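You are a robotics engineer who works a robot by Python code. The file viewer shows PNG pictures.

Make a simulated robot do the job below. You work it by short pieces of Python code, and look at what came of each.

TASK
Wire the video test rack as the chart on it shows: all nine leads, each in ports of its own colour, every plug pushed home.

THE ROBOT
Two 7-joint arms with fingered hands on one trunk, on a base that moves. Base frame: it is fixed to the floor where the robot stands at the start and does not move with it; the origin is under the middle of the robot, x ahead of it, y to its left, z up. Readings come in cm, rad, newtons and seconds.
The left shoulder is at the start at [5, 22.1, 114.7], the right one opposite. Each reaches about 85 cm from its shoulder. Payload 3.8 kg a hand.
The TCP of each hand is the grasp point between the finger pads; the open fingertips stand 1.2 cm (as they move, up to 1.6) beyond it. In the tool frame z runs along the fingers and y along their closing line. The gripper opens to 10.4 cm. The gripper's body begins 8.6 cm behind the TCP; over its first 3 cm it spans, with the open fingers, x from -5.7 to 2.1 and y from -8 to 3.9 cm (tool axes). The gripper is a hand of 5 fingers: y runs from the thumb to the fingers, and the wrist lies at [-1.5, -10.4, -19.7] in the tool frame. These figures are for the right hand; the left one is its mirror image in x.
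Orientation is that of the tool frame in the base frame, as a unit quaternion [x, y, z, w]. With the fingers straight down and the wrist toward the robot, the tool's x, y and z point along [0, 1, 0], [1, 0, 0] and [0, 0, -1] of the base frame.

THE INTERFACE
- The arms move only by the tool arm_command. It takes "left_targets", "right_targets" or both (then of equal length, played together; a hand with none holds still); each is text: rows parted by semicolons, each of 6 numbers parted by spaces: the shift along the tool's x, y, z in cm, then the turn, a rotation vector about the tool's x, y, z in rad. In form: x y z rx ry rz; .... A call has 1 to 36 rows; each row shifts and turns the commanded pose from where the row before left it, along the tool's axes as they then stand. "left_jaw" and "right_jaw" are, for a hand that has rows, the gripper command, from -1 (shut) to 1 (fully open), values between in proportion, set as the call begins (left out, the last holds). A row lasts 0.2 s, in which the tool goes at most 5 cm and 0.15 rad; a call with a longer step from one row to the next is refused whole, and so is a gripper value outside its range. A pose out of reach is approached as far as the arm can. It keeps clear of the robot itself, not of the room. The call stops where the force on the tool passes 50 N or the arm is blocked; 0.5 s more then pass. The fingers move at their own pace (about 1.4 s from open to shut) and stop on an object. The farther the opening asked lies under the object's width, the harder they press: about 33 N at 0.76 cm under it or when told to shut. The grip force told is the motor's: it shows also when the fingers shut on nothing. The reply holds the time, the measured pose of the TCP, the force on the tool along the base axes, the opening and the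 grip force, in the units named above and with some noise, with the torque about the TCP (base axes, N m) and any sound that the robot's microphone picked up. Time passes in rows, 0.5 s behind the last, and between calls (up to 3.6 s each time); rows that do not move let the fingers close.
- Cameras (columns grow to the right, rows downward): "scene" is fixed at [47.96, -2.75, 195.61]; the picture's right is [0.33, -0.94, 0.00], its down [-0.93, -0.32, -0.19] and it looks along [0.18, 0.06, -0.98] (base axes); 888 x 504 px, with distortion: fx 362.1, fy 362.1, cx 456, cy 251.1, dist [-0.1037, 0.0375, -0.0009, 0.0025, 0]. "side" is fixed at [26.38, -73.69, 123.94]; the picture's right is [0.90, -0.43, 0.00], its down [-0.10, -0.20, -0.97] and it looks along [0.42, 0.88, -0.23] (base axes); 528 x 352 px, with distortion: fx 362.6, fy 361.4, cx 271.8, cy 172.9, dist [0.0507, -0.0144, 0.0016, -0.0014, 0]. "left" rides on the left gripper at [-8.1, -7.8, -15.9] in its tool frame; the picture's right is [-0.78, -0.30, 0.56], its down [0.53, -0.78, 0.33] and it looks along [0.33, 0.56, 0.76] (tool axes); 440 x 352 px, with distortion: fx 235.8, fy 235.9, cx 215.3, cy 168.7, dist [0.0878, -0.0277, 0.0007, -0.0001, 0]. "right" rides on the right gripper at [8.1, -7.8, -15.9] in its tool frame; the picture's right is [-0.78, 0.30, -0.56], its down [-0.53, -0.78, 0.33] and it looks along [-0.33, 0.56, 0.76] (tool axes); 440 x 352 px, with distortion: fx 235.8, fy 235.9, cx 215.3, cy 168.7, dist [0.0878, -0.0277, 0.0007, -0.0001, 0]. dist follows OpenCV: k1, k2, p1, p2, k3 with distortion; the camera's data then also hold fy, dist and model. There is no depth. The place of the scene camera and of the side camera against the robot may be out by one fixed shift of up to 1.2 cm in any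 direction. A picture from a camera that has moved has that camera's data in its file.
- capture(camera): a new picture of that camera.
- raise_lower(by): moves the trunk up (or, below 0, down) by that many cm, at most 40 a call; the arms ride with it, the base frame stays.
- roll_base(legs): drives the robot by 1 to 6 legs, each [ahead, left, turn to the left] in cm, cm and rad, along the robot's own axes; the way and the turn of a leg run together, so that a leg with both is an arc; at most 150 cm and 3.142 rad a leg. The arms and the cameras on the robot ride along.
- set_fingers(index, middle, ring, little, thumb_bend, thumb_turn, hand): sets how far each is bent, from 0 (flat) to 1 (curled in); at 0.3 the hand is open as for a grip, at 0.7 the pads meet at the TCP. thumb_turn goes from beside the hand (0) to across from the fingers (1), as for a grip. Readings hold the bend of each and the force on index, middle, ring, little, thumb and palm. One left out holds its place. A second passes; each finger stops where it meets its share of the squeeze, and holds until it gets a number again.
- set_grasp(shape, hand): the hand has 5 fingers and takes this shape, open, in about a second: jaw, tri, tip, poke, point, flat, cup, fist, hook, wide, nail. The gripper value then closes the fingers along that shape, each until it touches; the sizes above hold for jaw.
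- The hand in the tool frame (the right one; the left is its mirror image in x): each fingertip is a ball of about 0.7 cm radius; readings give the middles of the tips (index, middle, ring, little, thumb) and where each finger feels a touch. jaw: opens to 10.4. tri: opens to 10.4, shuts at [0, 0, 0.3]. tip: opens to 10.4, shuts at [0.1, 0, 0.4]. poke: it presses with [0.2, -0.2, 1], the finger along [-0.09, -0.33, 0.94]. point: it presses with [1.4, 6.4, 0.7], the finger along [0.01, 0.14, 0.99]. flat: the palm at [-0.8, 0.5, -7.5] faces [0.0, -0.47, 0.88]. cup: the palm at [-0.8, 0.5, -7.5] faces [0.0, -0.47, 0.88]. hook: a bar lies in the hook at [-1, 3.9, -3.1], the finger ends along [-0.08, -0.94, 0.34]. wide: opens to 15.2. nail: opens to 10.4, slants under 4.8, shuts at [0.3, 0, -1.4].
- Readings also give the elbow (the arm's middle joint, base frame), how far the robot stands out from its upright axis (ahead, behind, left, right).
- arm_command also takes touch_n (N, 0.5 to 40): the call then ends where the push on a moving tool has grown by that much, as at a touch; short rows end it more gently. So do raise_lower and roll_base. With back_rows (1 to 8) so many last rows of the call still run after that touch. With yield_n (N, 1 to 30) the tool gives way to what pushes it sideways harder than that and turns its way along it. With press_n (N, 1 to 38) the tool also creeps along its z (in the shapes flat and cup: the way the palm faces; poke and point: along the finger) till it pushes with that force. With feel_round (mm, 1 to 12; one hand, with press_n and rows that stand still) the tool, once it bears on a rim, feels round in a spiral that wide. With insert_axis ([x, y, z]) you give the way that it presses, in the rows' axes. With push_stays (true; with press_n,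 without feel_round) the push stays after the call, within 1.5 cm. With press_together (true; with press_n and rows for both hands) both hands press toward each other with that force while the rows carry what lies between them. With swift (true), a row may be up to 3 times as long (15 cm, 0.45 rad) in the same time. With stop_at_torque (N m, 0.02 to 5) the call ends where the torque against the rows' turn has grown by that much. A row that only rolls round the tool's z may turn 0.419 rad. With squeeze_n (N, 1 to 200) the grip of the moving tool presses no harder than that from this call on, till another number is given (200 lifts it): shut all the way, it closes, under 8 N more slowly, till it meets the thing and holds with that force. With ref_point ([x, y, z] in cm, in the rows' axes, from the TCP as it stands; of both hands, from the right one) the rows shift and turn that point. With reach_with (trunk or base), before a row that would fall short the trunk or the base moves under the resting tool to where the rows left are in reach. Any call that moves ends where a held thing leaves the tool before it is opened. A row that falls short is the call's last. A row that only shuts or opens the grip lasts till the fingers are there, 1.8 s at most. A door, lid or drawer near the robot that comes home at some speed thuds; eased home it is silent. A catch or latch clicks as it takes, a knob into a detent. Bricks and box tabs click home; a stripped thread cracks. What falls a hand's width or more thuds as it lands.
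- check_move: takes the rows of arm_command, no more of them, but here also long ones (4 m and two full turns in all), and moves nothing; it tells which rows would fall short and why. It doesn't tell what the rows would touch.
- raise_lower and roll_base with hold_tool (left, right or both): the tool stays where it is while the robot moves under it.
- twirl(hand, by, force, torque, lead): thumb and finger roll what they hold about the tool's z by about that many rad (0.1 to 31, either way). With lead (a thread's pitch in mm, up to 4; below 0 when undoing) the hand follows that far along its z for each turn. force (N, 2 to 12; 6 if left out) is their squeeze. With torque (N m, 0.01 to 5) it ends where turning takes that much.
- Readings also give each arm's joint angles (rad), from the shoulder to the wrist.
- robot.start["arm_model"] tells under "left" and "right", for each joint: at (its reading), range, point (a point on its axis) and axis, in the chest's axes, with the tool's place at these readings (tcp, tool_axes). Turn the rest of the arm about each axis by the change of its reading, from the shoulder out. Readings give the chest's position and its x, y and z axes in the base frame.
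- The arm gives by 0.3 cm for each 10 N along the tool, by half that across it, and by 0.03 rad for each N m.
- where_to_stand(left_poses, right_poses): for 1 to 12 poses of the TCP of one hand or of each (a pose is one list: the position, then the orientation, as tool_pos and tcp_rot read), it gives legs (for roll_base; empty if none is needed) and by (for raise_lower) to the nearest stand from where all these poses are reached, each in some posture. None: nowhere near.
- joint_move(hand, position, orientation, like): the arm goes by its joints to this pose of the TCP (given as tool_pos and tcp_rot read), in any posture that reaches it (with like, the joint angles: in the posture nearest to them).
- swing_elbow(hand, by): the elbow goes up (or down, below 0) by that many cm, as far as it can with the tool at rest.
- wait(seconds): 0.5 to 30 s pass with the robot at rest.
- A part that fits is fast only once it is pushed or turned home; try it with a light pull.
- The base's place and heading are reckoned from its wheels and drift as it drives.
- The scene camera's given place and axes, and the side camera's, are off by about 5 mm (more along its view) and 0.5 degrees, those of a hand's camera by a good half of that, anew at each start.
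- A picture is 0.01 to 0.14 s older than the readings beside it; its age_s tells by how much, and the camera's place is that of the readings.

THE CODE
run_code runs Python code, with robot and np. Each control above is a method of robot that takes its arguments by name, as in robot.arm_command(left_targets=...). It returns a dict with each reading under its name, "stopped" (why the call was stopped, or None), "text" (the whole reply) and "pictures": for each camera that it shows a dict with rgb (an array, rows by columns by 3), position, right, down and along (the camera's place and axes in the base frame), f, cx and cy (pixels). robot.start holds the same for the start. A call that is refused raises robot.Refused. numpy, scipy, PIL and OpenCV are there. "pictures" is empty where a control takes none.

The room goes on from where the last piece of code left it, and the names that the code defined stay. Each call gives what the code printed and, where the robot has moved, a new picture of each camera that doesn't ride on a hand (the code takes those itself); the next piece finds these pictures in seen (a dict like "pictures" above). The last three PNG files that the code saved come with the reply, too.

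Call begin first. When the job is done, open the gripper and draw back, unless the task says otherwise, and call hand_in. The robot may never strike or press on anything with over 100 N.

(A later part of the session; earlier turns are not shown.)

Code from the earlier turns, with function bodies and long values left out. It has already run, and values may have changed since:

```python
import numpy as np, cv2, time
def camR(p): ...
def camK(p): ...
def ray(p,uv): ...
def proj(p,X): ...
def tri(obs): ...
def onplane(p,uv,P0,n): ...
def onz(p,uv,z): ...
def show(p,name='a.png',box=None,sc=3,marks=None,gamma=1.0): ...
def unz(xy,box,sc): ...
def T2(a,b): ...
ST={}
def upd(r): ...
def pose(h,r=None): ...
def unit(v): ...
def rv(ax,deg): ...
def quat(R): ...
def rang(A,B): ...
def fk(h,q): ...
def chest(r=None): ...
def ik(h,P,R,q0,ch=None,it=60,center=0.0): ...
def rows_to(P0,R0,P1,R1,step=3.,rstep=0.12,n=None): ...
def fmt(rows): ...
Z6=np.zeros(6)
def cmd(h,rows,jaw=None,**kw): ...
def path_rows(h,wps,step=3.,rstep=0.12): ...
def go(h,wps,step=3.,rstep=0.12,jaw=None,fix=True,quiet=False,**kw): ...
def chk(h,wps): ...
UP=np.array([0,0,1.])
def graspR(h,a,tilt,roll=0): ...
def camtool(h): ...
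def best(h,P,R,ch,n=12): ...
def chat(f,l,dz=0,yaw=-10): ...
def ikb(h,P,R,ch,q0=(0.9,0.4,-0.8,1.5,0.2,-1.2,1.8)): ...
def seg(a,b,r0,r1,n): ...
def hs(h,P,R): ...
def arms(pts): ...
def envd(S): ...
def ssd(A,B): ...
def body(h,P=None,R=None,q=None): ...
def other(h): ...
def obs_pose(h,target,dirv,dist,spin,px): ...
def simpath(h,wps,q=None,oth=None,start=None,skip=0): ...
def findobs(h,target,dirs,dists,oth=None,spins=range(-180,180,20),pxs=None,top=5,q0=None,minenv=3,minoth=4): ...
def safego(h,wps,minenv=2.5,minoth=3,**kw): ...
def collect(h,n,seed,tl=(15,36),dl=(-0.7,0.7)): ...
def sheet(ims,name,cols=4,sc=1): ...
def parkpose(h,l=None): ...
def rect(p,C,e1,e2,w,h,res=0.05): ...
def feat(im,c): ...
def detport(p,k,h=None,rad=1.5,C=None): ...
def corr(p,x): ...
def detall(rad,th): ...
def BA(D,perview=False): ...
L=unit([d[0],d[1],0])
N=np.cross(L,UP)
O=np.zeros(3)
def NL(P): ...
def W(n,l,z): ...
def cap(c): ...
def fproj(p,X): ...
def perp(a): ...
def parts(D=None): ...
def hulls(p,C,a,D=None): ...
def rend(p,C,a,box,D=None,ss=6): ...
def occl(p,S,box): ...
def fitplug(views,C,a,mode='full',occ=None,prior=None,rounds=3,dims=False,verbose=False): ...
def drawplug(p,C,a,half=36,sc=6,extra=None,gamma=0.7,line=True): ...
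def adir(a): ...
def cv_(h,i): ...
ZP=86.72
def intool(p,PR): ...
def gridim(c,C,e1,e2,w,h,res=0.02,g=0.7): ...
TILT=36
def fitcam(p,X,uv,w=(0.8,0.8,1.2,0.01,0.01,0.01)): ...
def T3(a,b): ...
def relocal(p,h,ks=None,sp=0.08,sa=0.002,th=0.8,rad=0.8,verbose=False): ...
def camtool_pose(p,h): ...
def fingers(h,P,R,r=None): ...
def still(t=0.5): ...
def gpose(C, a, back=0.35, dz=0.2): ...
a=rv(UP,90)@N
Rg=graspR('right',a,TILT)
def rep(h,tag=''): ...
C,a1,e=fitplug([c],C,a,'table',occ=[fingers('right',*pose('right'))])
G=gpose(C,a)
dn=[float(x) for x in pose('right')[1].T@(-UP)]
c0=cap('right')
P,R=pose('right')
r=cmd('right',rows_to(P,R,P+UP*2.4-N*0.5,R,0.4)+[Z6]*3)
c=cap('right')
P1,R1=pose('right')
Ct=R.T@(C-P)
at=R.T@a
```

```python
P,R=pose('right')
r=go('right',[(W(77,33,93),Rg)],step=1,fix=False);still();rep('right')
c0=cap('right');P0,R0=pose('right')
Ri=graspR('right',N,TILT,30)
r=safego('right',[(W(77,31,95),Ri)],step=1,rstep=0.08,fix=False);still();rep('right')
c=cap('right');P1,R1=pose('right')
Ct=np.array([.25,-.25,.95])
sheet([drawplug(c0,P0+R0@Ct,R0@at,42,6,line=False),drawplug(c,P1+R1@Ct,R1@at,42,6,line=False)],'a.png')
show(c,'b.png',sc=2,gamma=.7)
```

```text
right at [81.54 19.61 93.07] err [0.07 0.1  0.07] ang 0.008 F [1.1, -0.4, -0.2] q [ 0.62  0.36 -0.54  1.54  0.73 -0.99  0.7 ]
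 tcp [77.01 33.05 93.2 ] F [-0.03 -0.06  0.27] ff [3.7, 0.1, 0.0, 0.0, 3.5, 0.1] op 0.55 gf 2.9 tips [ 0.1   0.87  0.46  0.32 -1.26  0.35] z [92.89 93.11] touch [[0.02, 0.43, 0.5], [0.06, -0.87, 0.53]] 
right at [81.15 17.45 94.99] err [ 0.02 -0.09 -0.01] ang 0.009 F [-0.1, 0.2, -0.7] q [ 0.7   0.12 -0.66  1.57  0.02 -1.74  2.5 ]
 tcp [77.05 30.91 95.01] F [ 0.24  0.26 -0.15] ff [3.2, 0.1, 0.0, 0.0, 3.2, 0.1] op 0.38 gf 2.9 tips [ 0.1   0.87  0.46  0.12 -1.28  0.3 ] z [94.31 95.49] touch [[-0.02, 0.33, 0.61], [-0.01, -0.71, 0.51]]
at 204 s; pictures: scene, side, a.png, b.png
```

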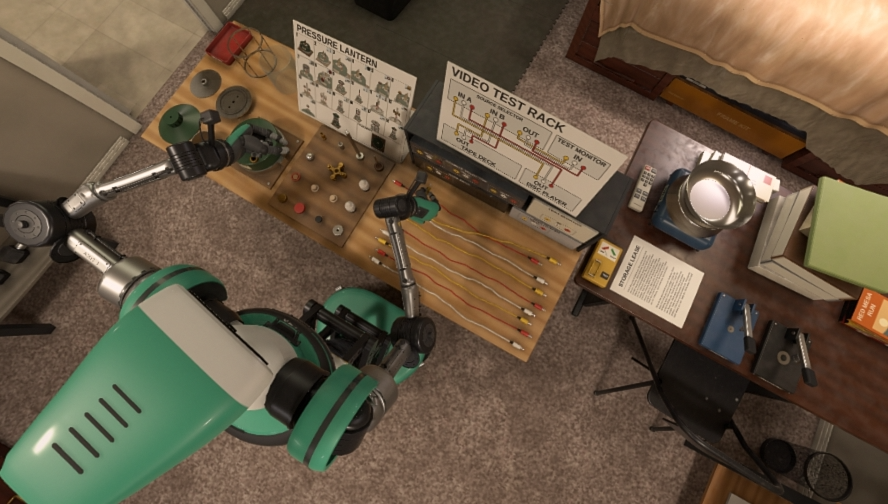

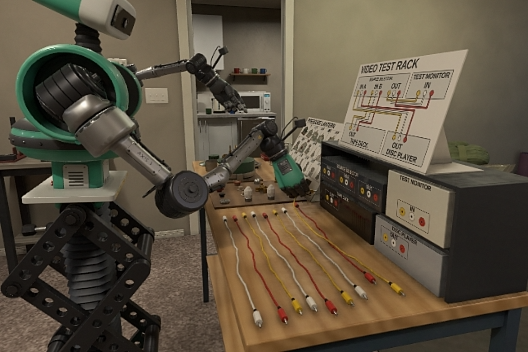

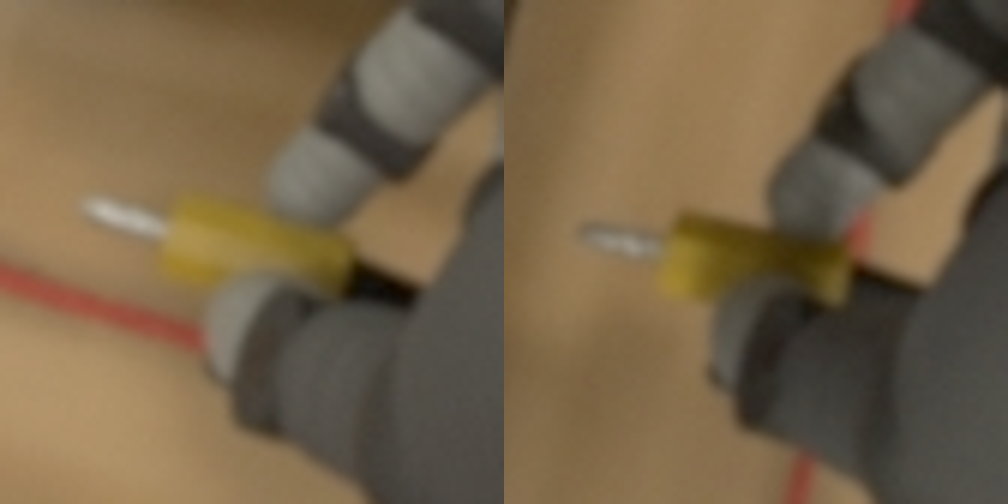

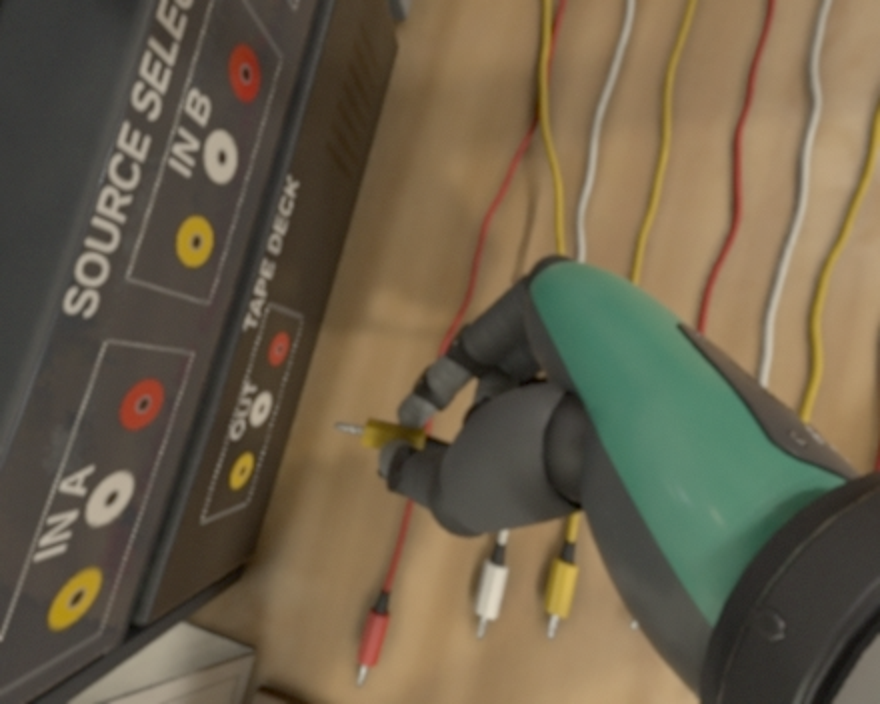

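```python
P,R=pose('right')
o=findobs('left',P+N*1,[L+UP*.3-N*.2,L+UP*.5-N*.3,L*.9-N*.5+UP*.3,L*.9-N*.5+UP*.55,L*.8-N*.7+UP*.2],[26,31],top=8,pxs=[(290,150),(350,150)],minenv=3,minoth=3)
for oo in o[:4]: print(simpath('left',[(oo['P'],oo['R'])]))
```

```text
{'s': 11.15, 'm': 0.74, 'env': (6.3, 'rod', 22), 'oth': 9.6, 'dv': array([-0.55,  0.91,  0.2 ]), 'di': 31, 'sp': 60, 'px': (350, 150), 'P': array([ 82.16,  33.  , 103.47]), 'q': array([ 0.48,  0.82, -0.64,  1.77, -0.52,  0.27,  0.93])}
{'s': 10.632983956932474, 'm': 0.79, 'env': (5.3, 'rod2', 9), 'oth': 8.0, 'dv': array([-0.55,  0.91,  0.2 ]), 'di': 31, 'sp': 60, 'px': (290, 150), 'P': array([81.22, 31.38, 99.94]), 'q': array([ 0.96,  0.97, -1.25,  1.72, -0.01,  0.23,  0.69])}
{'s': 10.57187279273668, 'm': 0.89, 'env': (5.2, 'rod', 28), 'oth': 7.9, 'dv': array([-0.55,  0.91,  0.2 ]), 'di': 26, 'sp': 60, 'px': (350, 150), 'P': array([ 84.72,  28.81, 102.55]), 'q': array([ 0.62,  0.69, -0.76,  1.62, -0.51,  0.25,  0.88])}
{'s': 10.423120950471855, 'm': 0.94, 'env': (5.4, 'rod', 28), 'oth': 7.4, 'dv': array([-0.34,  0.97,  0.3 ]), 'di': 31, 'sp': 80, 'px': (350, 150), 'P': array([ 83.63,  30.33, 107.1 ]), 'q': array([ 1.09,  0.9 , -1.21,  1.57, -0.25,  0.54,  0.63])}
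{'s': 10.384806667798909, 'm': 0.65, 'env': (7.1, 'mantle', 33), 'oth': 5.8, 'dv': array([-0.55,  0.91,  0.2 ]), 'di': 31, 'sp': 80, 'px': (350, 150), 'P': array([ 80.27,  31.31, 105.89]), 'q': array([ 0.5 ,  0.84, -0.65,  1.86, -0.74,  0.3 ,  0.85])}
{'s': 10.289162651477199, 'm': 0.69, 'env': (7.3, 'mantle', 33), 'oth': 5.6, 'dv': array([-0.55,  0.91,  0.2 ]), 'di': 31, 'sp': 80, 'px': (290, 150), 'P': array([ 80.34,  30.39, 102.  ]), 'q': array([ 1.07,  1.  , -1.34,  1.82, -0.16,  0.16,  0.55])}
{'s': 10.2, 'm': 0.73, 'env': (4.4, 'rack', 0), 'oth': 9.8, 'dv': array([-0.34,  0.97,  0.55]), 'di': 31, 'sp': 60, 'px': (350, 150), 'P': array([ 86.51,  29.67, 107.1 ]), 'q': array([ 1.65,  0.83, -1.83,  1.48,  0.08,  0.41,  0.93])}
{'s': 10.15, 'm': 0.97, 'env': (4.3, 'rack', 19), 'oth': 8.4, 'dv': array([-0.34,  0.97,  0.55]), 'di': 31, 'sp': 60, 'px': (290, 150), 'P': array([ 84.89,  29.32, 103.47]), 'q': array([ 1.03,  0.67, -0.9 ,  1.41,  1.89, -0.83, -1.33])}
{'e': 0.0, 'm': 0.0, 'env': (6.3, 'rod', 22), 'oth': 9.6, 'q': array([-1.15,  2.43,  0.49,  1.77, -1.43, -0.95,  2.66])}
{'e': 0.02, 'm': 0.0, 'env': (5.3, 'rod2', 9), 'oth': 8.0, 'q': array([-1.15,  2.48,  0.51,  1.72, -1.55, -0.77,  2.84])}
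{'e': 6.48, 'm': 0.0, 'env': (5.2, 'rod', 28), 'oth': 7.9, 'q': array([-1.15,  2.57,  0.51,  1.63, -1.31, -0.98,  2.69])}
{'e': 0.0, 'm': 0.02, 'env': (5.4, 'rod', 28), 'oth': 7.4, 'q': array([-1.06,  2.54,  0.48,  1.57, -1.86, -0.91,  2.86])}
at 204 s; pictures: none, as the robot has not moved
```

```python
print(NL(ST['left_elbow']))
r=upd(robot.swing_elbow(hand='left',by=-15));print(r['stopped'],NL(r['left_elbow']),r['left_joint angles'])
oo=o[0]
mid=(oo['P']+UP*8+L*6-N*4,oo['R'])
print(simpath('left',[mid,(oo['P'],oo['R'])]))
print(chk('left',[mid,(oo['P'],oo['R'])]))
```

```text
[ 23.79  88.14 128.86]
None [ 24.81  88.22 126.05] [-0.508, 1.625, 0.911, 2.32, 1.321, -1.243, 2.178]
{'e': 0.0, 'm': 0.01, 'env': (6.3, 'rod', 22), 'oth': 9.7, 'q': array([-1.14,  2.42,  0.49,  1.77, -1.43, -0.94,  2.67])}
{'stopped': None, 'text': 'every row is in reach\nleft fingertips at the last pose, as now bent (base frame): [[82.4, 31.9, 104.2], [79.6, 36.4, 105.7], [80.3, 37.9, 106.5], [80.7, 38.9, 107.3], [82.5, 33.9, 102.0]]', 'every row is in reach': '', 'left fingertips at the last pose, as now bent (base frame)': [[82.4, 31.9, 104.2], [79.6, 36.4, 105.7], [80.3, 37.9, 106.5], [80.7, 38.9, 107.3], [82.5, 33.9, 102.0]], 'pictures': {}}
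at 206 s; pictures: scene, side
```

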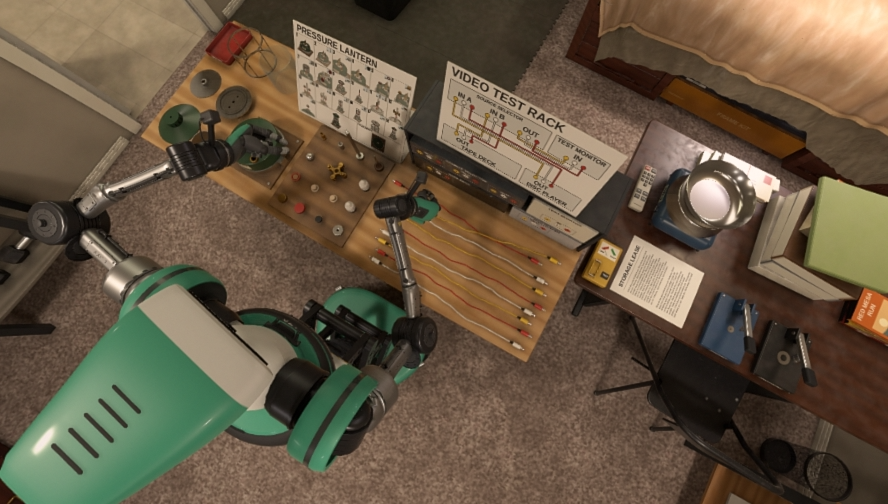

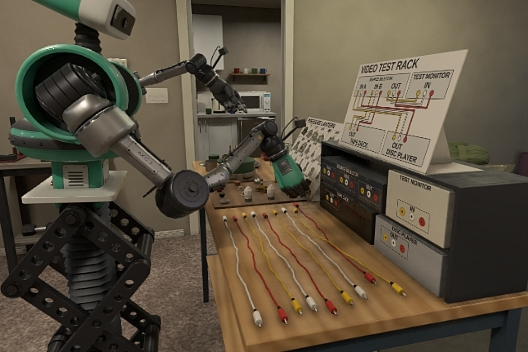

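```python
def simjoint(h,q1):
    q0=np.array(ST[h+'_joint angles']);cp,cR=chest();oth=body(other(h));wd=(99,);wo=99
    for t in np.linspace(0,1,21):
        q=q0+(q1-q0)*t;p,r,pts,_=fk(h,q);B=np.vstack([hs(h,cR@p+cp,cR@r),arms(pts@cR.T+cp)])
        wd=min(wd,envd(B),key=lambda x:x[0]);wo=min(wo,ssd(B,oth))
    return wd,round(wo,1)
def jmove(h,P,R,q0,minenv=7,minoth=8):
    q,e,m,pts=ik(h,P,R,np.array(q0),center=0.3);s=simjoint(h,q);print('jmove',q,round(e,2),s)
    if e>0.1 or s[0][0]<minenv or s[1]<minoth: print('NOT MOVING');return None
    r=upd(robot.joint_move(hand=h,position=[float(x) for x in P],orientation=quat(R),like=[float(x) for x in q]))
    print(r['stopped'],np.array(r[h+'_joint angles']),NL(r[h+'_elbow']));return r
print(NL(oo['P']))
Ph=oo['P']+UP*15+L*10-N*5
if jmove('left',Ph,oo['R'],oo['q']):
    print(simpath('left',[(oo['P']+UP*5,oo['R']),(oo['P'],oo['R'])]))
    safego('left',[(oo['P']+UP*5,oo['R']),(oo['P'],oo['R'])],step=2,minenv=4)
    still();cl=cap('left');c=cap('right');rep('right')
    show(cl,'a.png',sc=2.5,gamma=.7)
```

```text
[ 75.4   46.41 103.47]
jmove [ 0.36  1.34 -0.3   2.05 -0.23  0.32  1.14] 0.0 ((13.3, 'rod', 9), 18.3)
stopped (right hand): the held thing left the tool; the commanded pose is now the measured one [-0.51  1.62  0.9   2.32  1.32 -1.24  2.18] [ 24.9   88.21 125.78]
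{'e': 0.0, 'm': 0.01, 'env': (6.3, 'rod', 22), 'oth': 8.6, 'q': array([-1.14,  2.42,  0.49,  1.78, -1.43, -0.94,  2.66])}
NOT GOING left {'e': 0.0, 'm': 0.01, 'env': (6.3, 'rod', 22), 'oth': 8.6, 'q': array([-1.14,  2.42,  0.49,  1.78, -1.43, -0.94,  2.66])}
 tcp [77.15 30.81 95.02] F [ 0.29 -0.08  0.12] ff [0.1, 0.0, 0.0, 0.0, 0.1, 0.0] op 0.0 gf 4.5 tips [ 0.14  0.42  0.41  0.02 -0.69  0.31] z [94.6  95.15] touch None
at 207 s; pictures: scene, side, a.png
```

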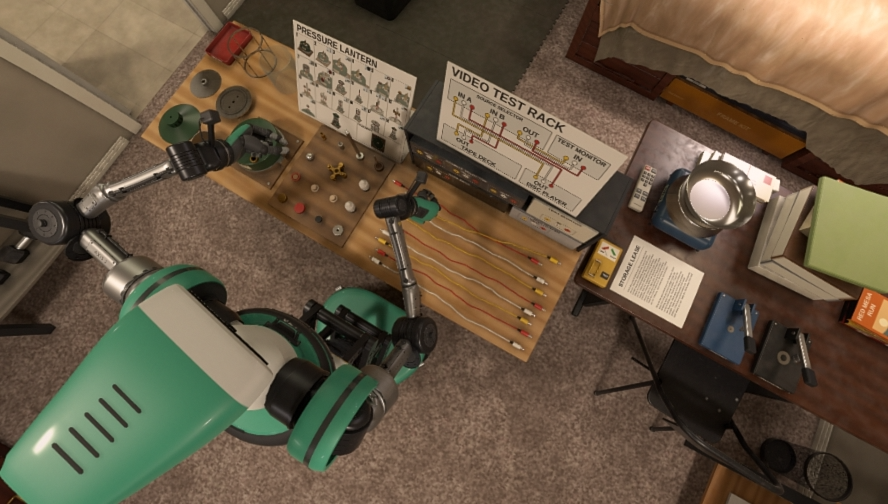

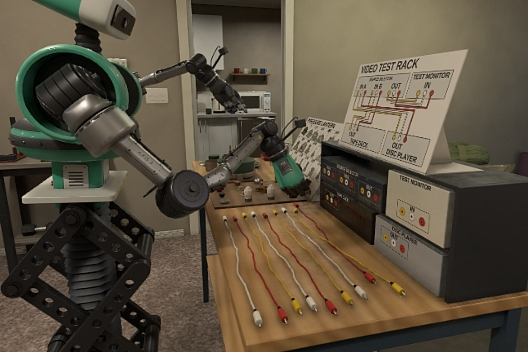

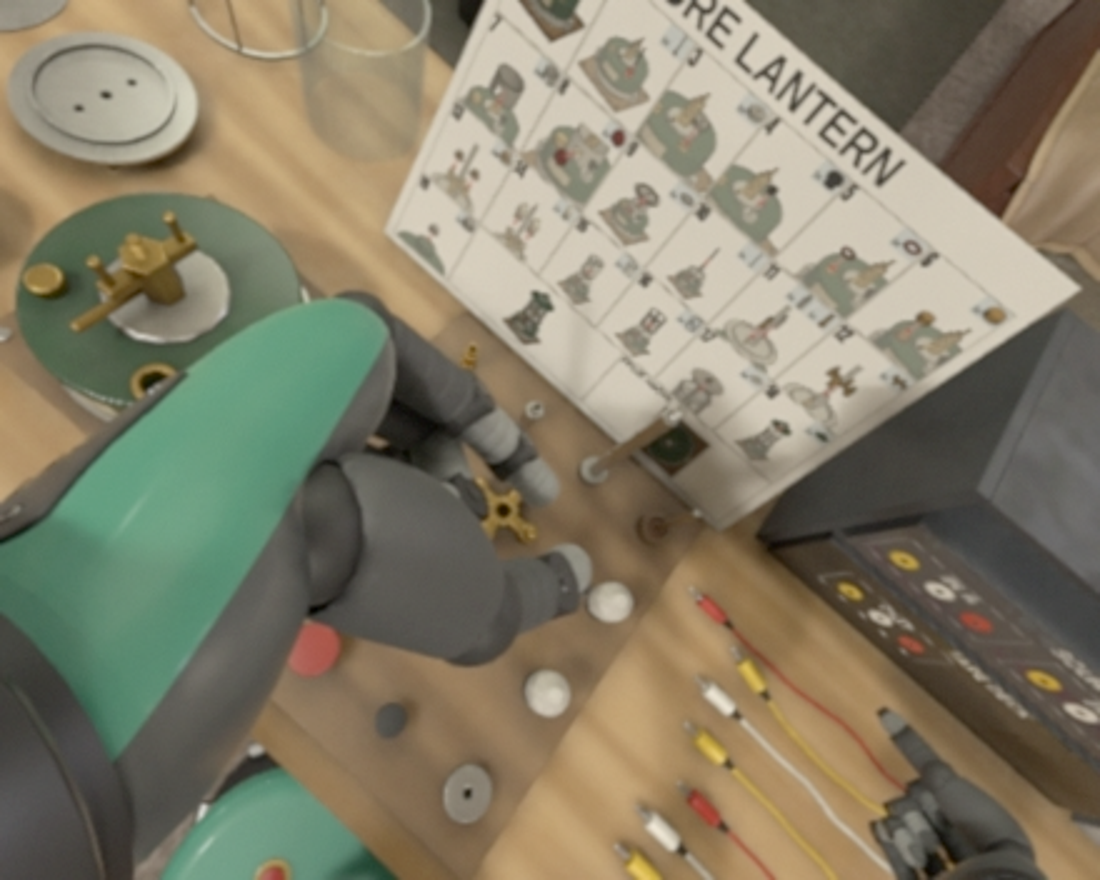

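```python
cmd('right',[Z6]*2,jaw=-0.58,squeeze_n=200)
C=W(77.48,43.04,ZP);a=rv(UP,89.1)@N;Rg=graspR('right',a,TILT);G=gpose(C,a)
safego('right',[(W(75,36,96),Rg),(G+UP*3,Rg)],minenv=1.5);still()
def look(h,C,a,mode='table',tag=''):
    c=cap(h);c2,n=relocal(c,h);Pc,Rc=camtool_pose(c2,h);P,R=pose(h)
    C1,a1,e=fitplug([c2],C,a,mode,occ=[fingers(h,Pc,Rc)])
    print(tag,'ports',n,'tcp cam',NL(Pc),'read',NL(P),'plug',NL(C1),adir(a1),'e %.3f'%e)
    return c2,C1,a1
c,C,a1=look('right',C,a)
G=gpose(C,a)
r=go('right',[(G+UP*0.8,Rg)],step=0.6,touch_n=4);rep('right')
dn=[float(x) for x in pose('right')[1].T@(-UP)]
ims=[]
for f in (2,4,7):
    r=cmd('right',[Z6]*8,press_n=f,insert_axis=dn);rep('right','press%d'%f)
    c,C1,a1=look('right',C,a);ims.append(drawplug(c,C1,a1,42,5))
sheet(ims,'a.png');show(c,'b.png',sc=2,gamma=.7)
```

```text
right at [83.47 28.57 90.31] err [-0.07 -0.21  0.11] ang 0.004 F [-0.3, 0.0, 0.4] q [ 0.84  0.31 -0.96  1.37  0.64 -0.79  1.06]
 ports 4 tcp cam [77.52 42.42 90.27] read [77.44 42.25 90.31] plug [77.51 43.05 86.72] [86.31  0.  ] e 0.043
right at [83.52 28.85 88.01] err [-0.05  0.06  0.01] ang 0.008 F [0.2, -0.3, 0.0] q [ 0.83  0.3  -0.99  1.32  0.64 -0.74  1.07]
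 tcp [77.44 42.55 88.01] F [ 0.25 -0.26  0.  ] ff [0.0, 0.1, 0.0, 0.0, 0.1, 0.1] op 1.99 gf 0.1 tips [ 0.    1.8   0.39 -0.07 -1.88  0.31] z [87.69 87.72] touch None 
press2 tcp [77.57 42.54 87.43] F [0.05 0.06 0.01] ff [0.0, 0.0, 0.0, 0.0, 0.1, 0.0] op 1.99 gf 0.0 tips [ 0.    1.8   0.39 -0.07 -1.88  0.31] z [87.12 87.14] touch None 
 ports 2 tcp cam [77.64 42.59 87.39] read [77.57 42.54 87.43] plug [77.62 42.99 86.72] [88.39  0.  ] e 0.048
press4 tcp [77.54 42.57 87.2 ] F [-0.13 -0.18  2.96] ff [1.1, 0.1, 0.0, 0.1, 5.2, 0.1] op 2.32 gf 0.0 tips [ 0.    1.8   0.39 -0.07 -1.88  0.31] z [86.89 86.91] touch [[-0.46, 1.86, 1.1], [-0.57, -2.02, 1.17]] 
 ports 2 tcp cam [77.64 42.62 87.22] read [77.54 42.57 87.2 ] plug [77.62 43.01 86.72] [88.31  0.  ] e 0.046
press7 tcp [77.63 42.62 86.96] F [-0.91 -0.65  6.15] ff [2.1, 0.0, 0.1, 0.0, 5.3, 0.1] op 2.16 gf 0.1 tips [ 0.    1.04  0.23  0.16 -1.2   0.17] z [86.77 86.92] touch [[0.02, 0.62, 0.3], [-0.09, -0.79, 0.68]] 
 ports 2 tcp cam [77.69 42.64 87.23] read [77.63 42.62 86.96] plug [77.47 43.02 86.72] [86.92  0.  ] e 0.049
at 222 s; pictures: scene, side, a.png, b.png
```

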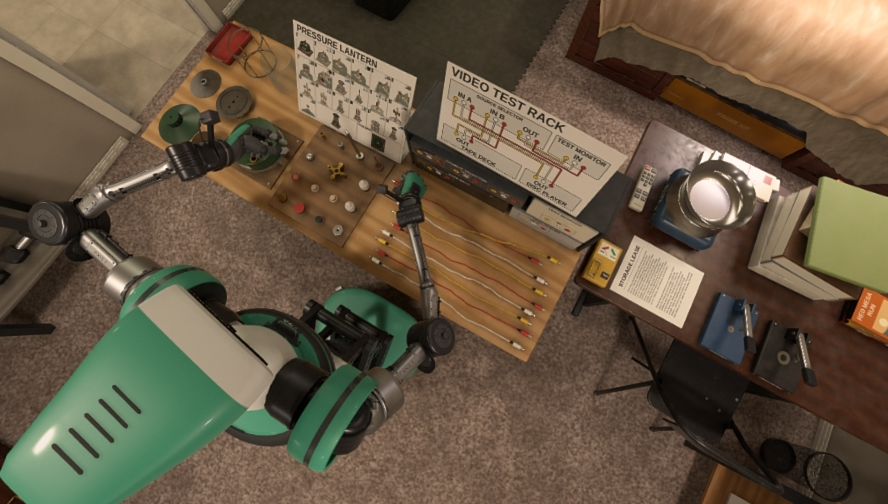

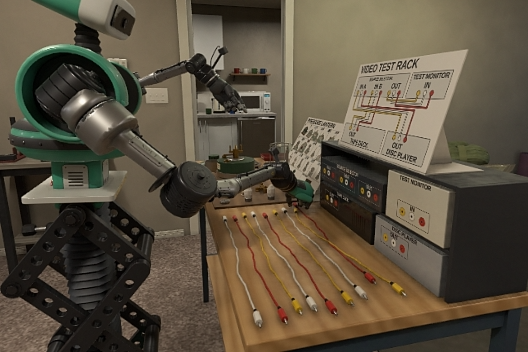

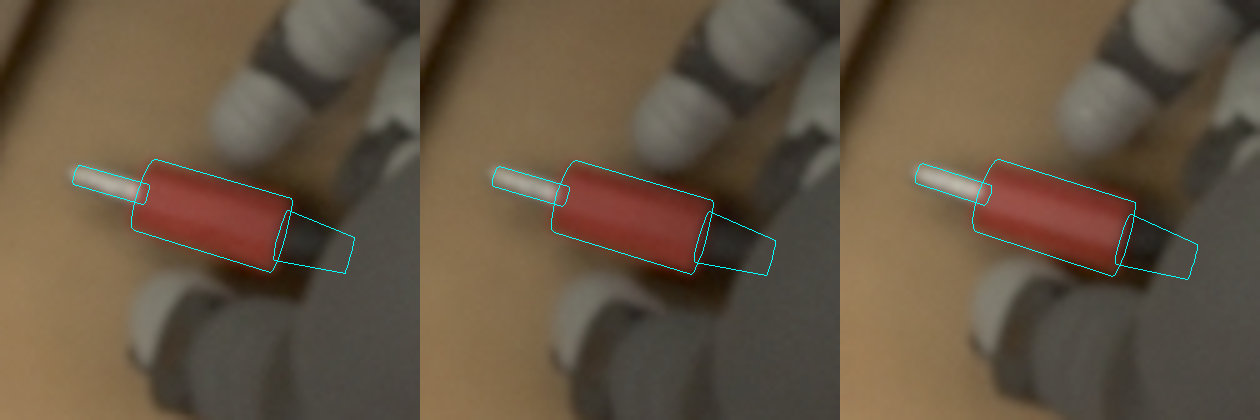

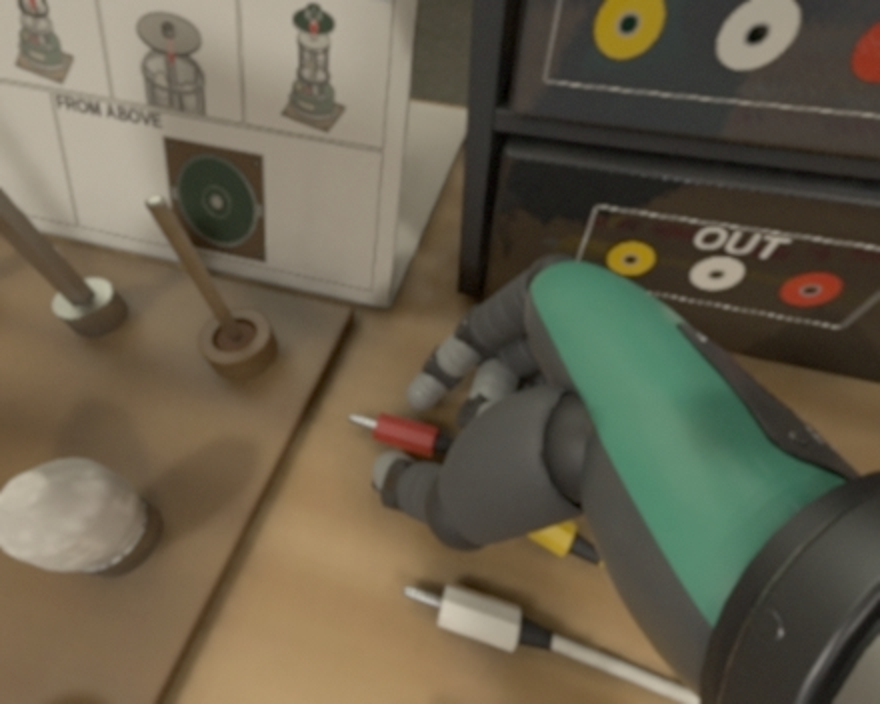

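```python
P,R=pose('right')
go('right',[(P+UP*4,R)],step=1)
safego('right',[(W(66,24,104),graspR('right',L,28))])
r=upd(robot.set_grasp(shape='nail',hand='right'));cmd('right',[Z6]*2,jaw=-0.62);still();rep('right');print(ST['right_fingertips'])
P,R=pose('right')
o=findobs('left',P-R[:,2]*1.4,[L+UP*.02],[21,24],top=3,minenv=5,minoth=4)
oo=o[0]
if jmove('left',oo['P']+UP*12+L*16,oo['R'],oo['q']):
    safego('left',[(oo['P']+L*6+UP*3,oo['R']),(oo['P'],oo['R'])],minenv=4)
    still();cl=cap('left');c=cap('right')
    gridim(cl,P-R[:,2]*1.4,-N,-UP,6,5,0.015).save('a.png');drawplug(c,P-R[:,2]*1.4,L,50,5,line=False).save('b.png')
```

```text
right at [83.72 28.66 90.87] err [ 0.   -0.23 -0.09] ang 0.003 F [-0.2, -0.2, 0.1] q [ 0.85  0.31 -0.96  1.37  0.65 -0.81  1.07]
right at [ 69.    12.61 104.08] err [-0.11  0.11  0.08] ang 0.009 F [0.8, 0.4, -0.3] q [ 0.76  1.02 -0.69  2.14  1.01 -1.11  1.07]
 tcp [ 65.87  24.08 104.08] F [-0.13 -0.   -0.16] ff [0.0, 0.0, 0.0, 0.1, 0.0, 0.0] op 1.93 gf 0.2 tips [ 0.3   1.71 -1.37  0.26 -1.79 -1.51] z [105.42 105.55] touch None 
[[0.3, 1.71, -1.37], [-0.91, -0.43, -4.85], [-2.56, -0.63, -5.44], [-3.65, -0.77, -6.21], [0.26, -1.79, -1.51]]
{'s': 10.312217898885727, 'm': 0.88, 'env': (10.6, 'mantle', 34), 'oth': 5.6, 'dv': array([0.17, 0.99, 0.02]), 'di': 24, 'sp': 120, 'px': (290, 150), 'P': array([ 70.99,  17.76, 112.4 ]), 'q': array([ 0.85,  0.49, -0.75,  1.63, -0.97,  1.03,  0.49])}
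{'s': 10.08579691631208, 'm': 0.61, 'env': (7.3, 'parts', 41), 'oth': 5.2, 'dv': array([0.17, 0.99, 0.02]), 'di': 24, 'sp': -140, 'px': (290, 150), 'P': array([ 63.  ,  19.27, 105.31]), 'q': array([ 0.22,  0.29, -0.41,  1.91,  1.55, -1.1 ,  1.92])}
{'s': 10.053467121942296, 'm': 0.55, 'env': (8.6, 'parts', 42), 'oth': 5.1, 'dv': array([0.17, 0.99, 0.02]), 'di': 24, 'sp': -160, 'px': (290, 150), 'P': array([ 63.36,  19.16, 107.73]), 'q': array([ 0.26,  0.28, -0.39,  1.96,  1.54, -1.17,  2.37])}
jmove [ 1.01  0.86 -0.61  1.65 -0.63  1.26  0.56] 0.0 ((15.9, 'burner', 43), 19.6)
None [ 1.57  1.07 -1.38  1.66 -0.15  1.12  0.24] [ 37.58  83.32 122.95]
left at [ 70.8   17.65 112.55] err [-0.19 -0.11  0.15] ang 0.001 F [0.4, -0.4, -0.7] q [ 1.37  0.71 -1.46  1.63 -0.23  0.79  0.04]
at 239 s; pictures: scene, side, a.png, b.png
```

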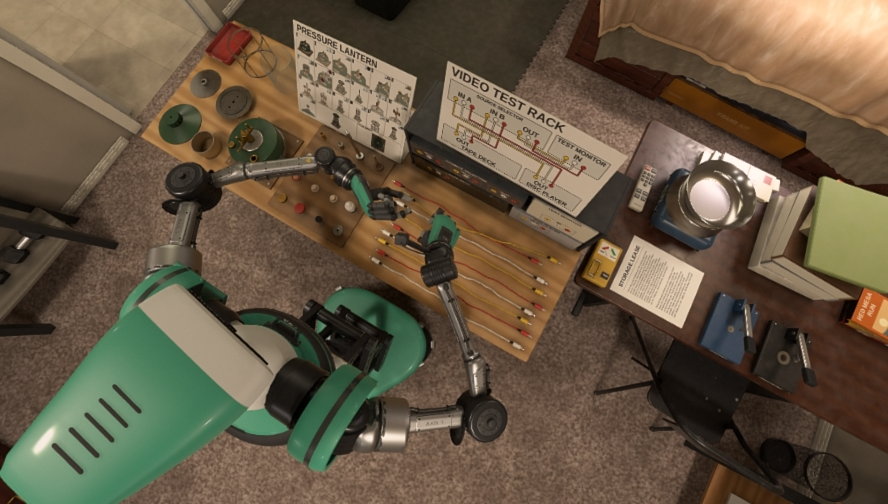

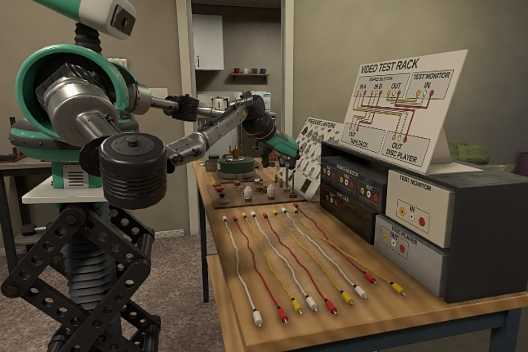

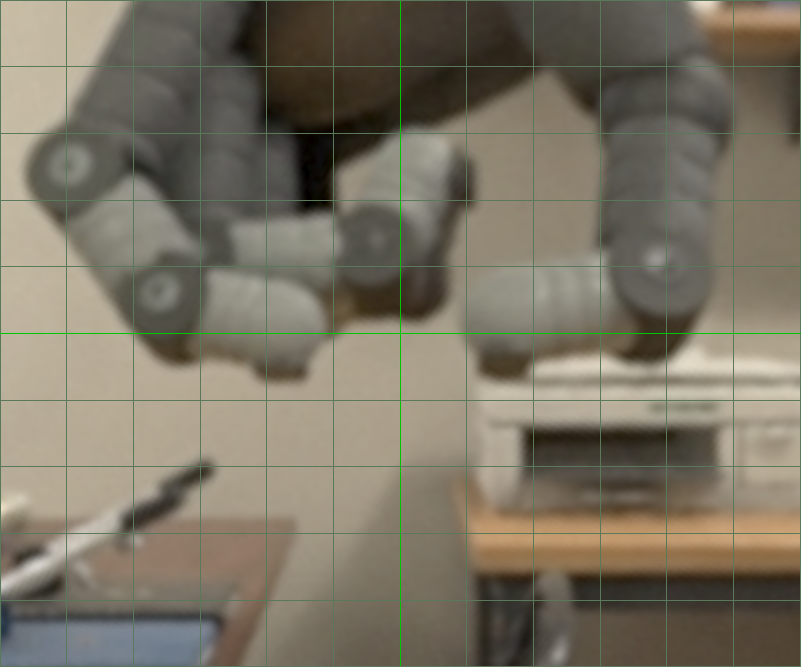

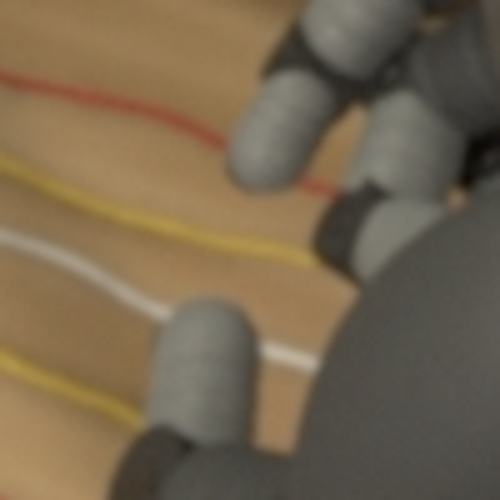

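```python
Pl,Rl=pose('left');safego('left',[(Pl+L*18+UP*6,Rl)])
MID={'tip':np.array([0.05,0,0.35]),'nail':np.array([0.3,0,-1.44])}
def gpose(h,C,a,R,shape,back=0.3,dz=0.2):
    m=MID[shape]*[1 if h=='right' else -1,1,1]
    return C-a*back+UP*dz-R@m
C=W(77.5,43.03,ZP);a=rv(UP,88)@N;Rg=graspR('right',a,33);G=gpose('right',C,a,Rg,'nail',0.15)
go('right',[(W(75,36,95),Rg),(G+UP*2.5,Rg)]);still()
c,C,a1=look('right',C,a)
G=gpose('right',C,a,Rg,'nail',0.15)+(pose('right')[0]-camtool_pose(c,'right')[0])*0.5
r=go('right',[(G+UP*0.7,Rg)],step=0.6,touch_n=3);rep('right')
dn=[float(x) for x in pose('right')[1].T@(-UP)]
r=cmd('right',[Z6]*8,press_n=3,insert_axis=dn);rep('right','press')
c,C1,a1=look('right',C,a);ims=[drawplug(c,C1,a1,42,5)]
r=cmd('right',[Z6]*6,jaw=-1,squeeze_n=5,press_n=3,insert_axis=dn);rep('right','shut')
c,C1,a1=look('right',C,a);ims.append(drawplug(c,C1,a1,42,5))
P,R=pose('right');Ct=R.T@(C1-P);at=R.T@a1;print(Ct,at)
r=cmd('right',rows_to(P,R,P+UP*1.5,R,0.4)+[Z6]*3);rep('right','lift')
for i in range(3):
    still(3);rep('right','hold')
    if i!=1: c=cap('right');P,R=pose('right');ims.append(drawplug(c,P+R@Ct,R@at,42,5))
sheet(ims,'a.png',2)
```

```text
left at [ 73.72  35.4  118.61] err [-0.11  0.01  0.05] ang 0.005 F [1.0, 0.2, 0.5] q [ 1.41  1.1  -1.35  1.65 -0.17  1.17  0.11]
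right at [83.89 29.74 88.05] err [0.15 0.05 0.  ] ang 0.006 F [0.7, 0.1, -0.3] q [ 0.85  0.26 -1.    1.29  0.57 -0.8   1.11]
 ports 4 tcp cam [77.74 43.66 88.08] read [77.63 43.52 88.08] plug [77.38 43.08 86.72] [85.13  0.  ] e 0.047
right at [83.38 29.55 86.17] err [-0.18 -0.15 -0.08] ang 0.008 F [-0.3, 0.0, -0.4] q [ 0.82  0.26 -1.01  1.29  0.52 -0.76  1.13]
 tcp [77.19 43.22 86.17] F [-0.3  -0.05 -0.4 ] ff [0.1, 0.0, 0.0, 0.0, 0.0, 0.0] op 1.93 gf 0.1 tips [ 0.3   1.71 -1.37  0.26 -1.79 -1.51] z [87.49 87.57] touch None 
press tcp [77.3  43.26 85.43] F [ 0.02 -0.1   0.84] ff [0.0, 1.4, 0.3, 0.0, 1.5, 0.0] op 1.9 gf 0.0 tips [ 0.3   1.71 -1.37  0.26 -1.79 -1.51] z [86.75 86.83] touch [[-1.18, 0.29, -2.43], [-0.22, -1.98, -0.67]] 
 ports 2 tcp cam [77.39 43.33 85.54] read [77.3  43.26 85.43] plug [77.63 43.01 86.72] [83.89  0.  ] e 0.089
shut tcp [77.26 43.24 85.44] F [0.24 0.08 2.38] ff [4.2, 0.0, 0.3, 0.1, 3.2, 0.1] op 1.11 gf 5.2 tips [ 0.36  1.33 -1.47  0.36 -1.11 -1.64] z [86.88 87.  ] touch [[0.19, 1.08, -1.18], [-3.35, 1.93, -2.87], [0.3, -0.56, -1.46]] 
 ports 2 tcp cam [77.34 43.31 85.43] read [77.26 43.24 85.44] plug [77.28 42.99 86.72] [86.93  0.  ] e 0.061
[ 0.49  0.04 -1.21] [0.84 0.01 0.54]
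lift tcp [77.27 43.18 86.83] F [-0.02  0.06  0.06] ff [1.8, 0.0, 0.1, 0.0, 1.9, 0.0] op 0.97 gf 2.7 tips [ 0.28  1.33 -1.26  0.33 -1.24 -1.49] z [88.05 88.25] touch [[0.33, 0.67, -1.28], [0.29, -0.47, -1.51]] 
hold tcp [77.26 43.19 86.83] F [ 0.15  0.02 -0.08] ff [1.8, 0.1, 0.0, 0.0, 1.7, 0.1] op 0.97 gf 3.1 tips [ 0.28  1.33 -1.26  0.33 -1.24 -1.49] z [88.05 88.25] touch [[0.27, 0.76, -1.34], [0.22, -0.52, -1.51]] 
hold tcp [77.26 43.19 86.83] F [ 0.11 -0.29 -0.03] ff [1.8, 0.0, 0.0, 0.0, 1.8, 0.0] op 0.97 gf 2.9 tips [ 0.28  1.33 -1.26  0.33 -1.24 -1.49] z [88.05 88.25] touch [[0.35, 0.64, -1.26], [0.28, -0.55, -1.45]] 
hold tcp [77.26 43.19 86.83] F [-0.08 -0.19 -0.18] ff [1.8, 0.1, 0.0, 0.0, 1.8, 0.1] op 0.97 gf 3.2 tips [ 0.28  1.33 -1.26  0.33 -1.24 -1.49] z [88.05 88.25] touch [[0.32, 0.65, -1.34], [0.35, -0.53, -1.48]]
at 262 s; pictures: scene, side, a.png
```

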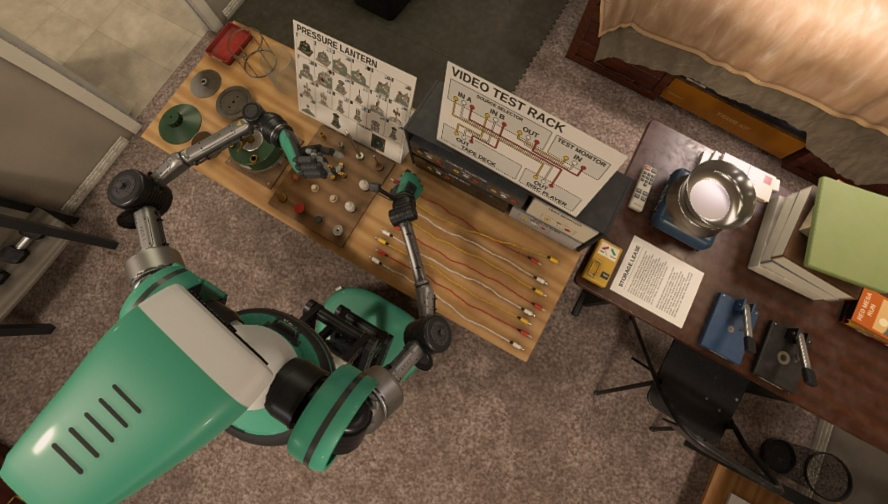

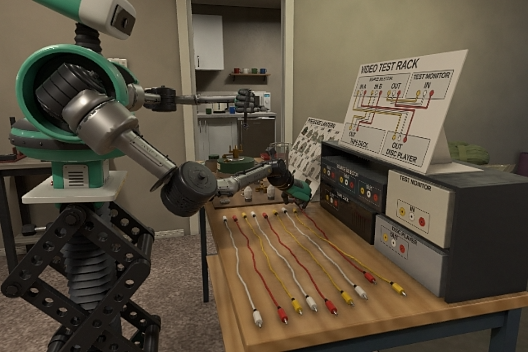

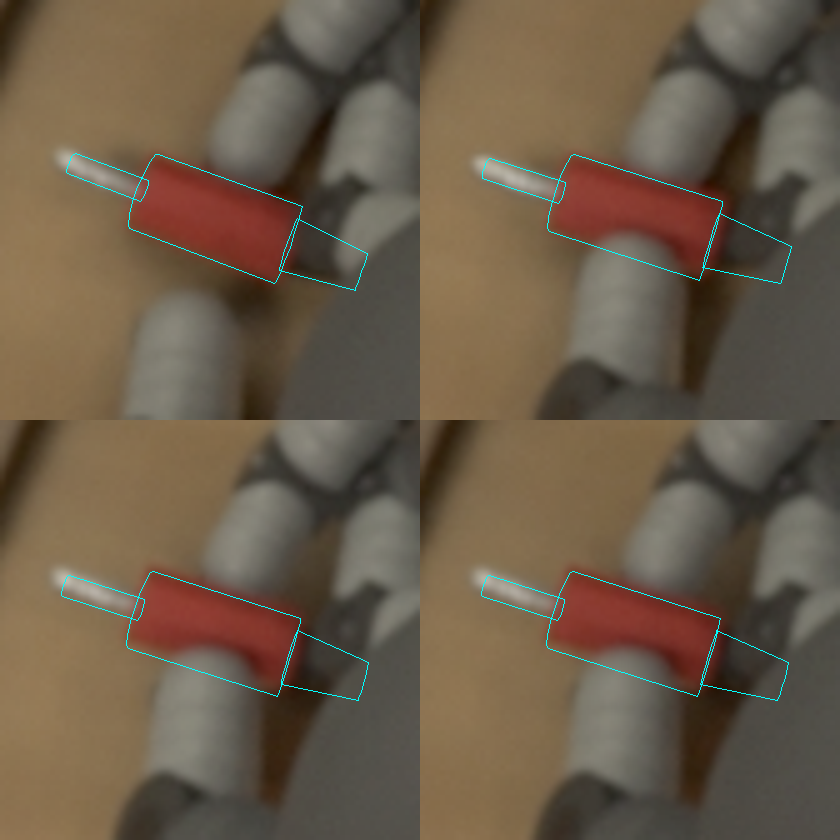

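```python
ims=[]
for s in (10,18,30):
    r=cmd('right',[Z6]*5,jaw=-1,squeeze_n=s);rep('right','sq%d'%s)
    still(3);rep('right','hold')
    c=cap('right');P,R=pose('right');ims.append(drawplug(c,P+R@Ct,R@at,42,5))
    if ST['right_finger forces'][0]<0.5: break
sheet(ims,'a.png',3)
```

```text
sq10 tcp [77.26 43.19 86.83] F [ 0.37 -0.19  0.16] ff [3.7, 0.0, 0.0, 0.1, 3.7, 0.0] op 1.05 gf 4.2 tips [ 0.41  1.22 -1.38  0.34 -1.09 -1.58] z [88.22 88.33] touch [[0.33, 0.62, -1.35], [0.25, -0.52, -1.43]] 
hold tcp [77.26 43.19 86.83] F [-0.05 -0.06 -0.25] ff [3.7, 0.0, 0.0, 0.1, 3.7, 0.0] op 1.05 gf 4.0 tips [ 0.41  1.22 -1.38  0.34 -1.09 -1.58] z [88.22 88.33] touch [[0.35, 0.74, -1.41], [0.33, -0.51, -1.52]] 
sq18 tcp [77.26 43.19 86.83] F [-0.01 -0.1  -0.19] ff [6.7, 0.0, 0.1, 0.0, 6.7, 0.0] op 0.95 gf 8.3 tips [ 0.27  1.19 -1.39  0.39 -1.03 -1.58] z [88.15 88.36] touch [[0.29, 0.79, -1.44], [0.42, -0.48, -1.64]] 
hold tcp [77.26 43.19 86.83] F [0.15 0.11 0.03] ff [6.8, 0.0, 0.1, 0.1, 6.6, 0.1] op 0.94 gf 8.5 tips [ 0.27  1.19 -1.39  0.25 -1.02 -1.6 ] z [88.15 88.3 ] touch [[0.31, 0.83, -1.42], [0.23, -0.5, -1.55]] 
sq30 tcp [77.26 43.19 86.83] F [0.05 0.15 0.06] ff [10.9, 0.0, 0.1, 0.1, 10.8, 0.0] op 0.85 gf 13.0 tips [ 0.27  1.19 -1.39  0.24 -0.97 -1.61] z [88.15 88.3 ] touch [[0.31, 0.78, -1.43], [0.28, -0.47, -1.55]] 
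hold tcp [77.26 43.19 86.83] F [-0.07 -0.04 -0.05] ff [10.9, 0.0, 0.1, 0.0, 10.9, 0.0] op 0.85 gf 13.2 tips [ 0.27  1.19 -1.39  0.24 -0.97 -1.61] z [88.15 88.3 ] touch [[0.28, 0.77, -1.44], [0.31, -0.5, -1.6]]
at 274 s; pictures: scene, side, a.png
```

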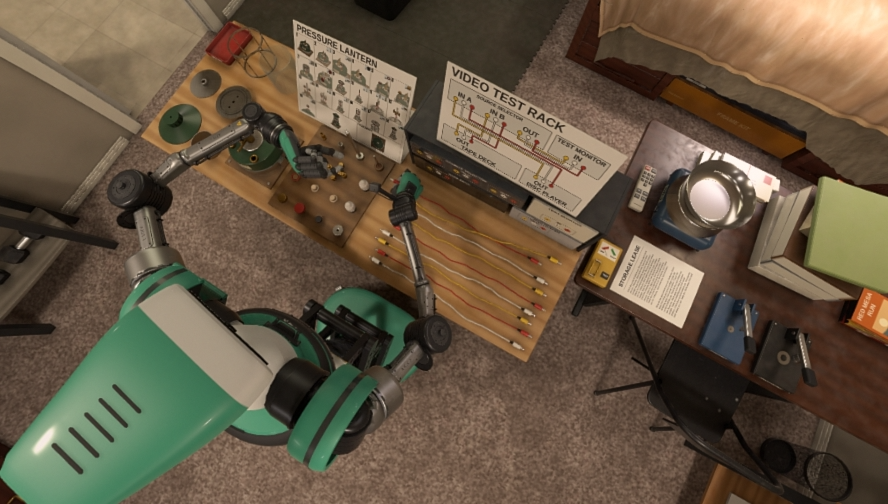

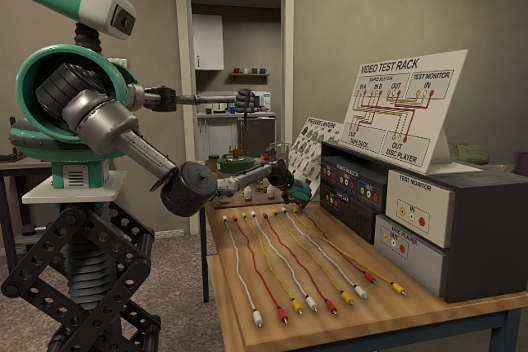

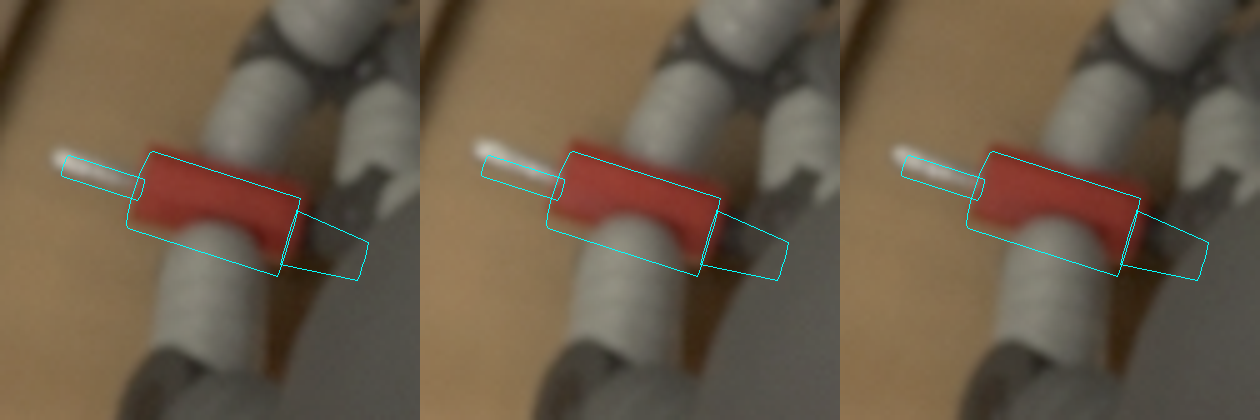

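```python
P,R=pose('right')
go('right',[(P+UP*4-L*3,R),(W(74,32,94),R)],step=1.5,fix=False)
Ri=graspR('right',N,33,25)
safego('right',[(W(75,29,96),Ri)],step=1.5,rstep=0.1,fix=False);still();rep('right')
P,R=pose('right');C=P+R@Ct
o=findobs('left',C,[L+UP*.3-N*.2,L*.9-N*.5+UP*.2,L*.9-N*.4+UP*.4],[25,29],top=4,pxs=[(290,150),(350,150)],minenv=4,minoth=4,q0=ST['left_joint angles'],spins=range(20,140,20))
for oo in o[:4]:
    if safego('left',[(oo['P']+L*5+UP*4,oo['R']),(oo['P'],oo['R'])],minenv=4): break
still();cl=cap('left');c=cap('right');rep('right')
sheet([drawplug(c,C,R@at,42,6),drawplug(cl,C,R@at,42,6)],'a.png');show(cl,'b.png',sc=2,gamma=.7)
```

```text
right at [78.4  19.14 94.01] err [0.06 0.11 0.01] ang 0.000 F [-0.1, -0.1, -0.3] q [ 0.77  0.64 -0.88  1.73  0.74 -0.91  1.07]
right at [78.85 15.88 96.03] err [ 0.03 -0.03  0.03] ang 0.006 F [-0.1, 0.7, 0.1] q [ 0.72  0.17 -0.68  1.65  0.04 -1.86  2.44]
 tcp [75.04 28.99 96.03] F [ 0.06 -0.58 -0.36] ff [11.0, 0.1, 0.0, 0.1, 10.9, 0.0] op 0.85 gf 13.3 tips [ 0.27  1.19 -1.39  0.34 -0.97 -1.65] z [96.73 97.86] touch [[0.29, 0.76, -1.41], [0.33, -0.54, -1.59]] 
{'s': 11.05, 'm': 1.02, 'env': (6.1, 'rack', 9), 'oth': 8.2, 'dv': array([-0.24,  0.95,  0.4 ]), 'di': 29, 'sp': 60, 'px': (350, 150), 'P': array([ 84.13,  26.7 , 107.38]), 'q': array([ 1.35,  0.82, -1.47,  1.49, -0.18,  0.47,  1.01])}
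{'s': 10.55, 'm': 0.91, 'env': (5.1, 'rod', 28), 'oth': 8.7, 'dv': array([-0.34,  0.97,  0.2 ]), 'di': 29, 'sp': 60, 'px': (350, 150), 'P': array([ 82.51,  28.84, 105.33]), 'q': array([ 1.07,  0.9 , -1.3 ,  1.6 ,  0.23,  0.45,  0.48])}
{'s': 10.047905040993921, 'm': 1.01, 'env': (5.5, 'rod', 30), 'oth': 6.6, 'dv': array([-0.24,  0.95,  0.4 ]), 'di': 29, 'sp': 60, 'px': (290, 150), 'P': array([ 82.57,  26.13, 103.74]), 'q': array([ 1.42,  0.76, -1.56,  1.43, -0.43,  0.57,  1.31])}
{'s': 9.98615105826653, 'm': 0.82, 'env': (8.0, 'mantle', 34), 'oth': 5.0, 'dv': array([-0.34,  0.97,  0.2 ]), 'di': 29, 'sp': 80, 'px': (350, 150), 'P': array([ 80.31,  27.57, 107.75]), 'q': array([ 1.1 ,  0.93, -1.29,  1.7 ,  0.08,  0.45,  0.31])}
left at [ 84.12  26.73 107.48] err [-0.01  0.03  0.1 ] ang 0.007 F [0.0, -0.5, -0.7] q [ 1.4   0.82 -1.55  1.5  -0.07  0.47  0.93]
 tcp [75.03 28.97 96.02] F [ 0.18  0.22 -0.58] ff [11.0, 0.0, 0.1, 0.0, 11.0, 0.1] op 0.85 gf 13.4 tips [ 0.27  1.19 -1.39  0.34 -0.97 -1.65] z [96.72 97.85] touch [[0.33, 0.85, -1.32], [0.29, -0.49, -1.47]]
at 286 s; pictures: scene, side, a.png, b.png
```

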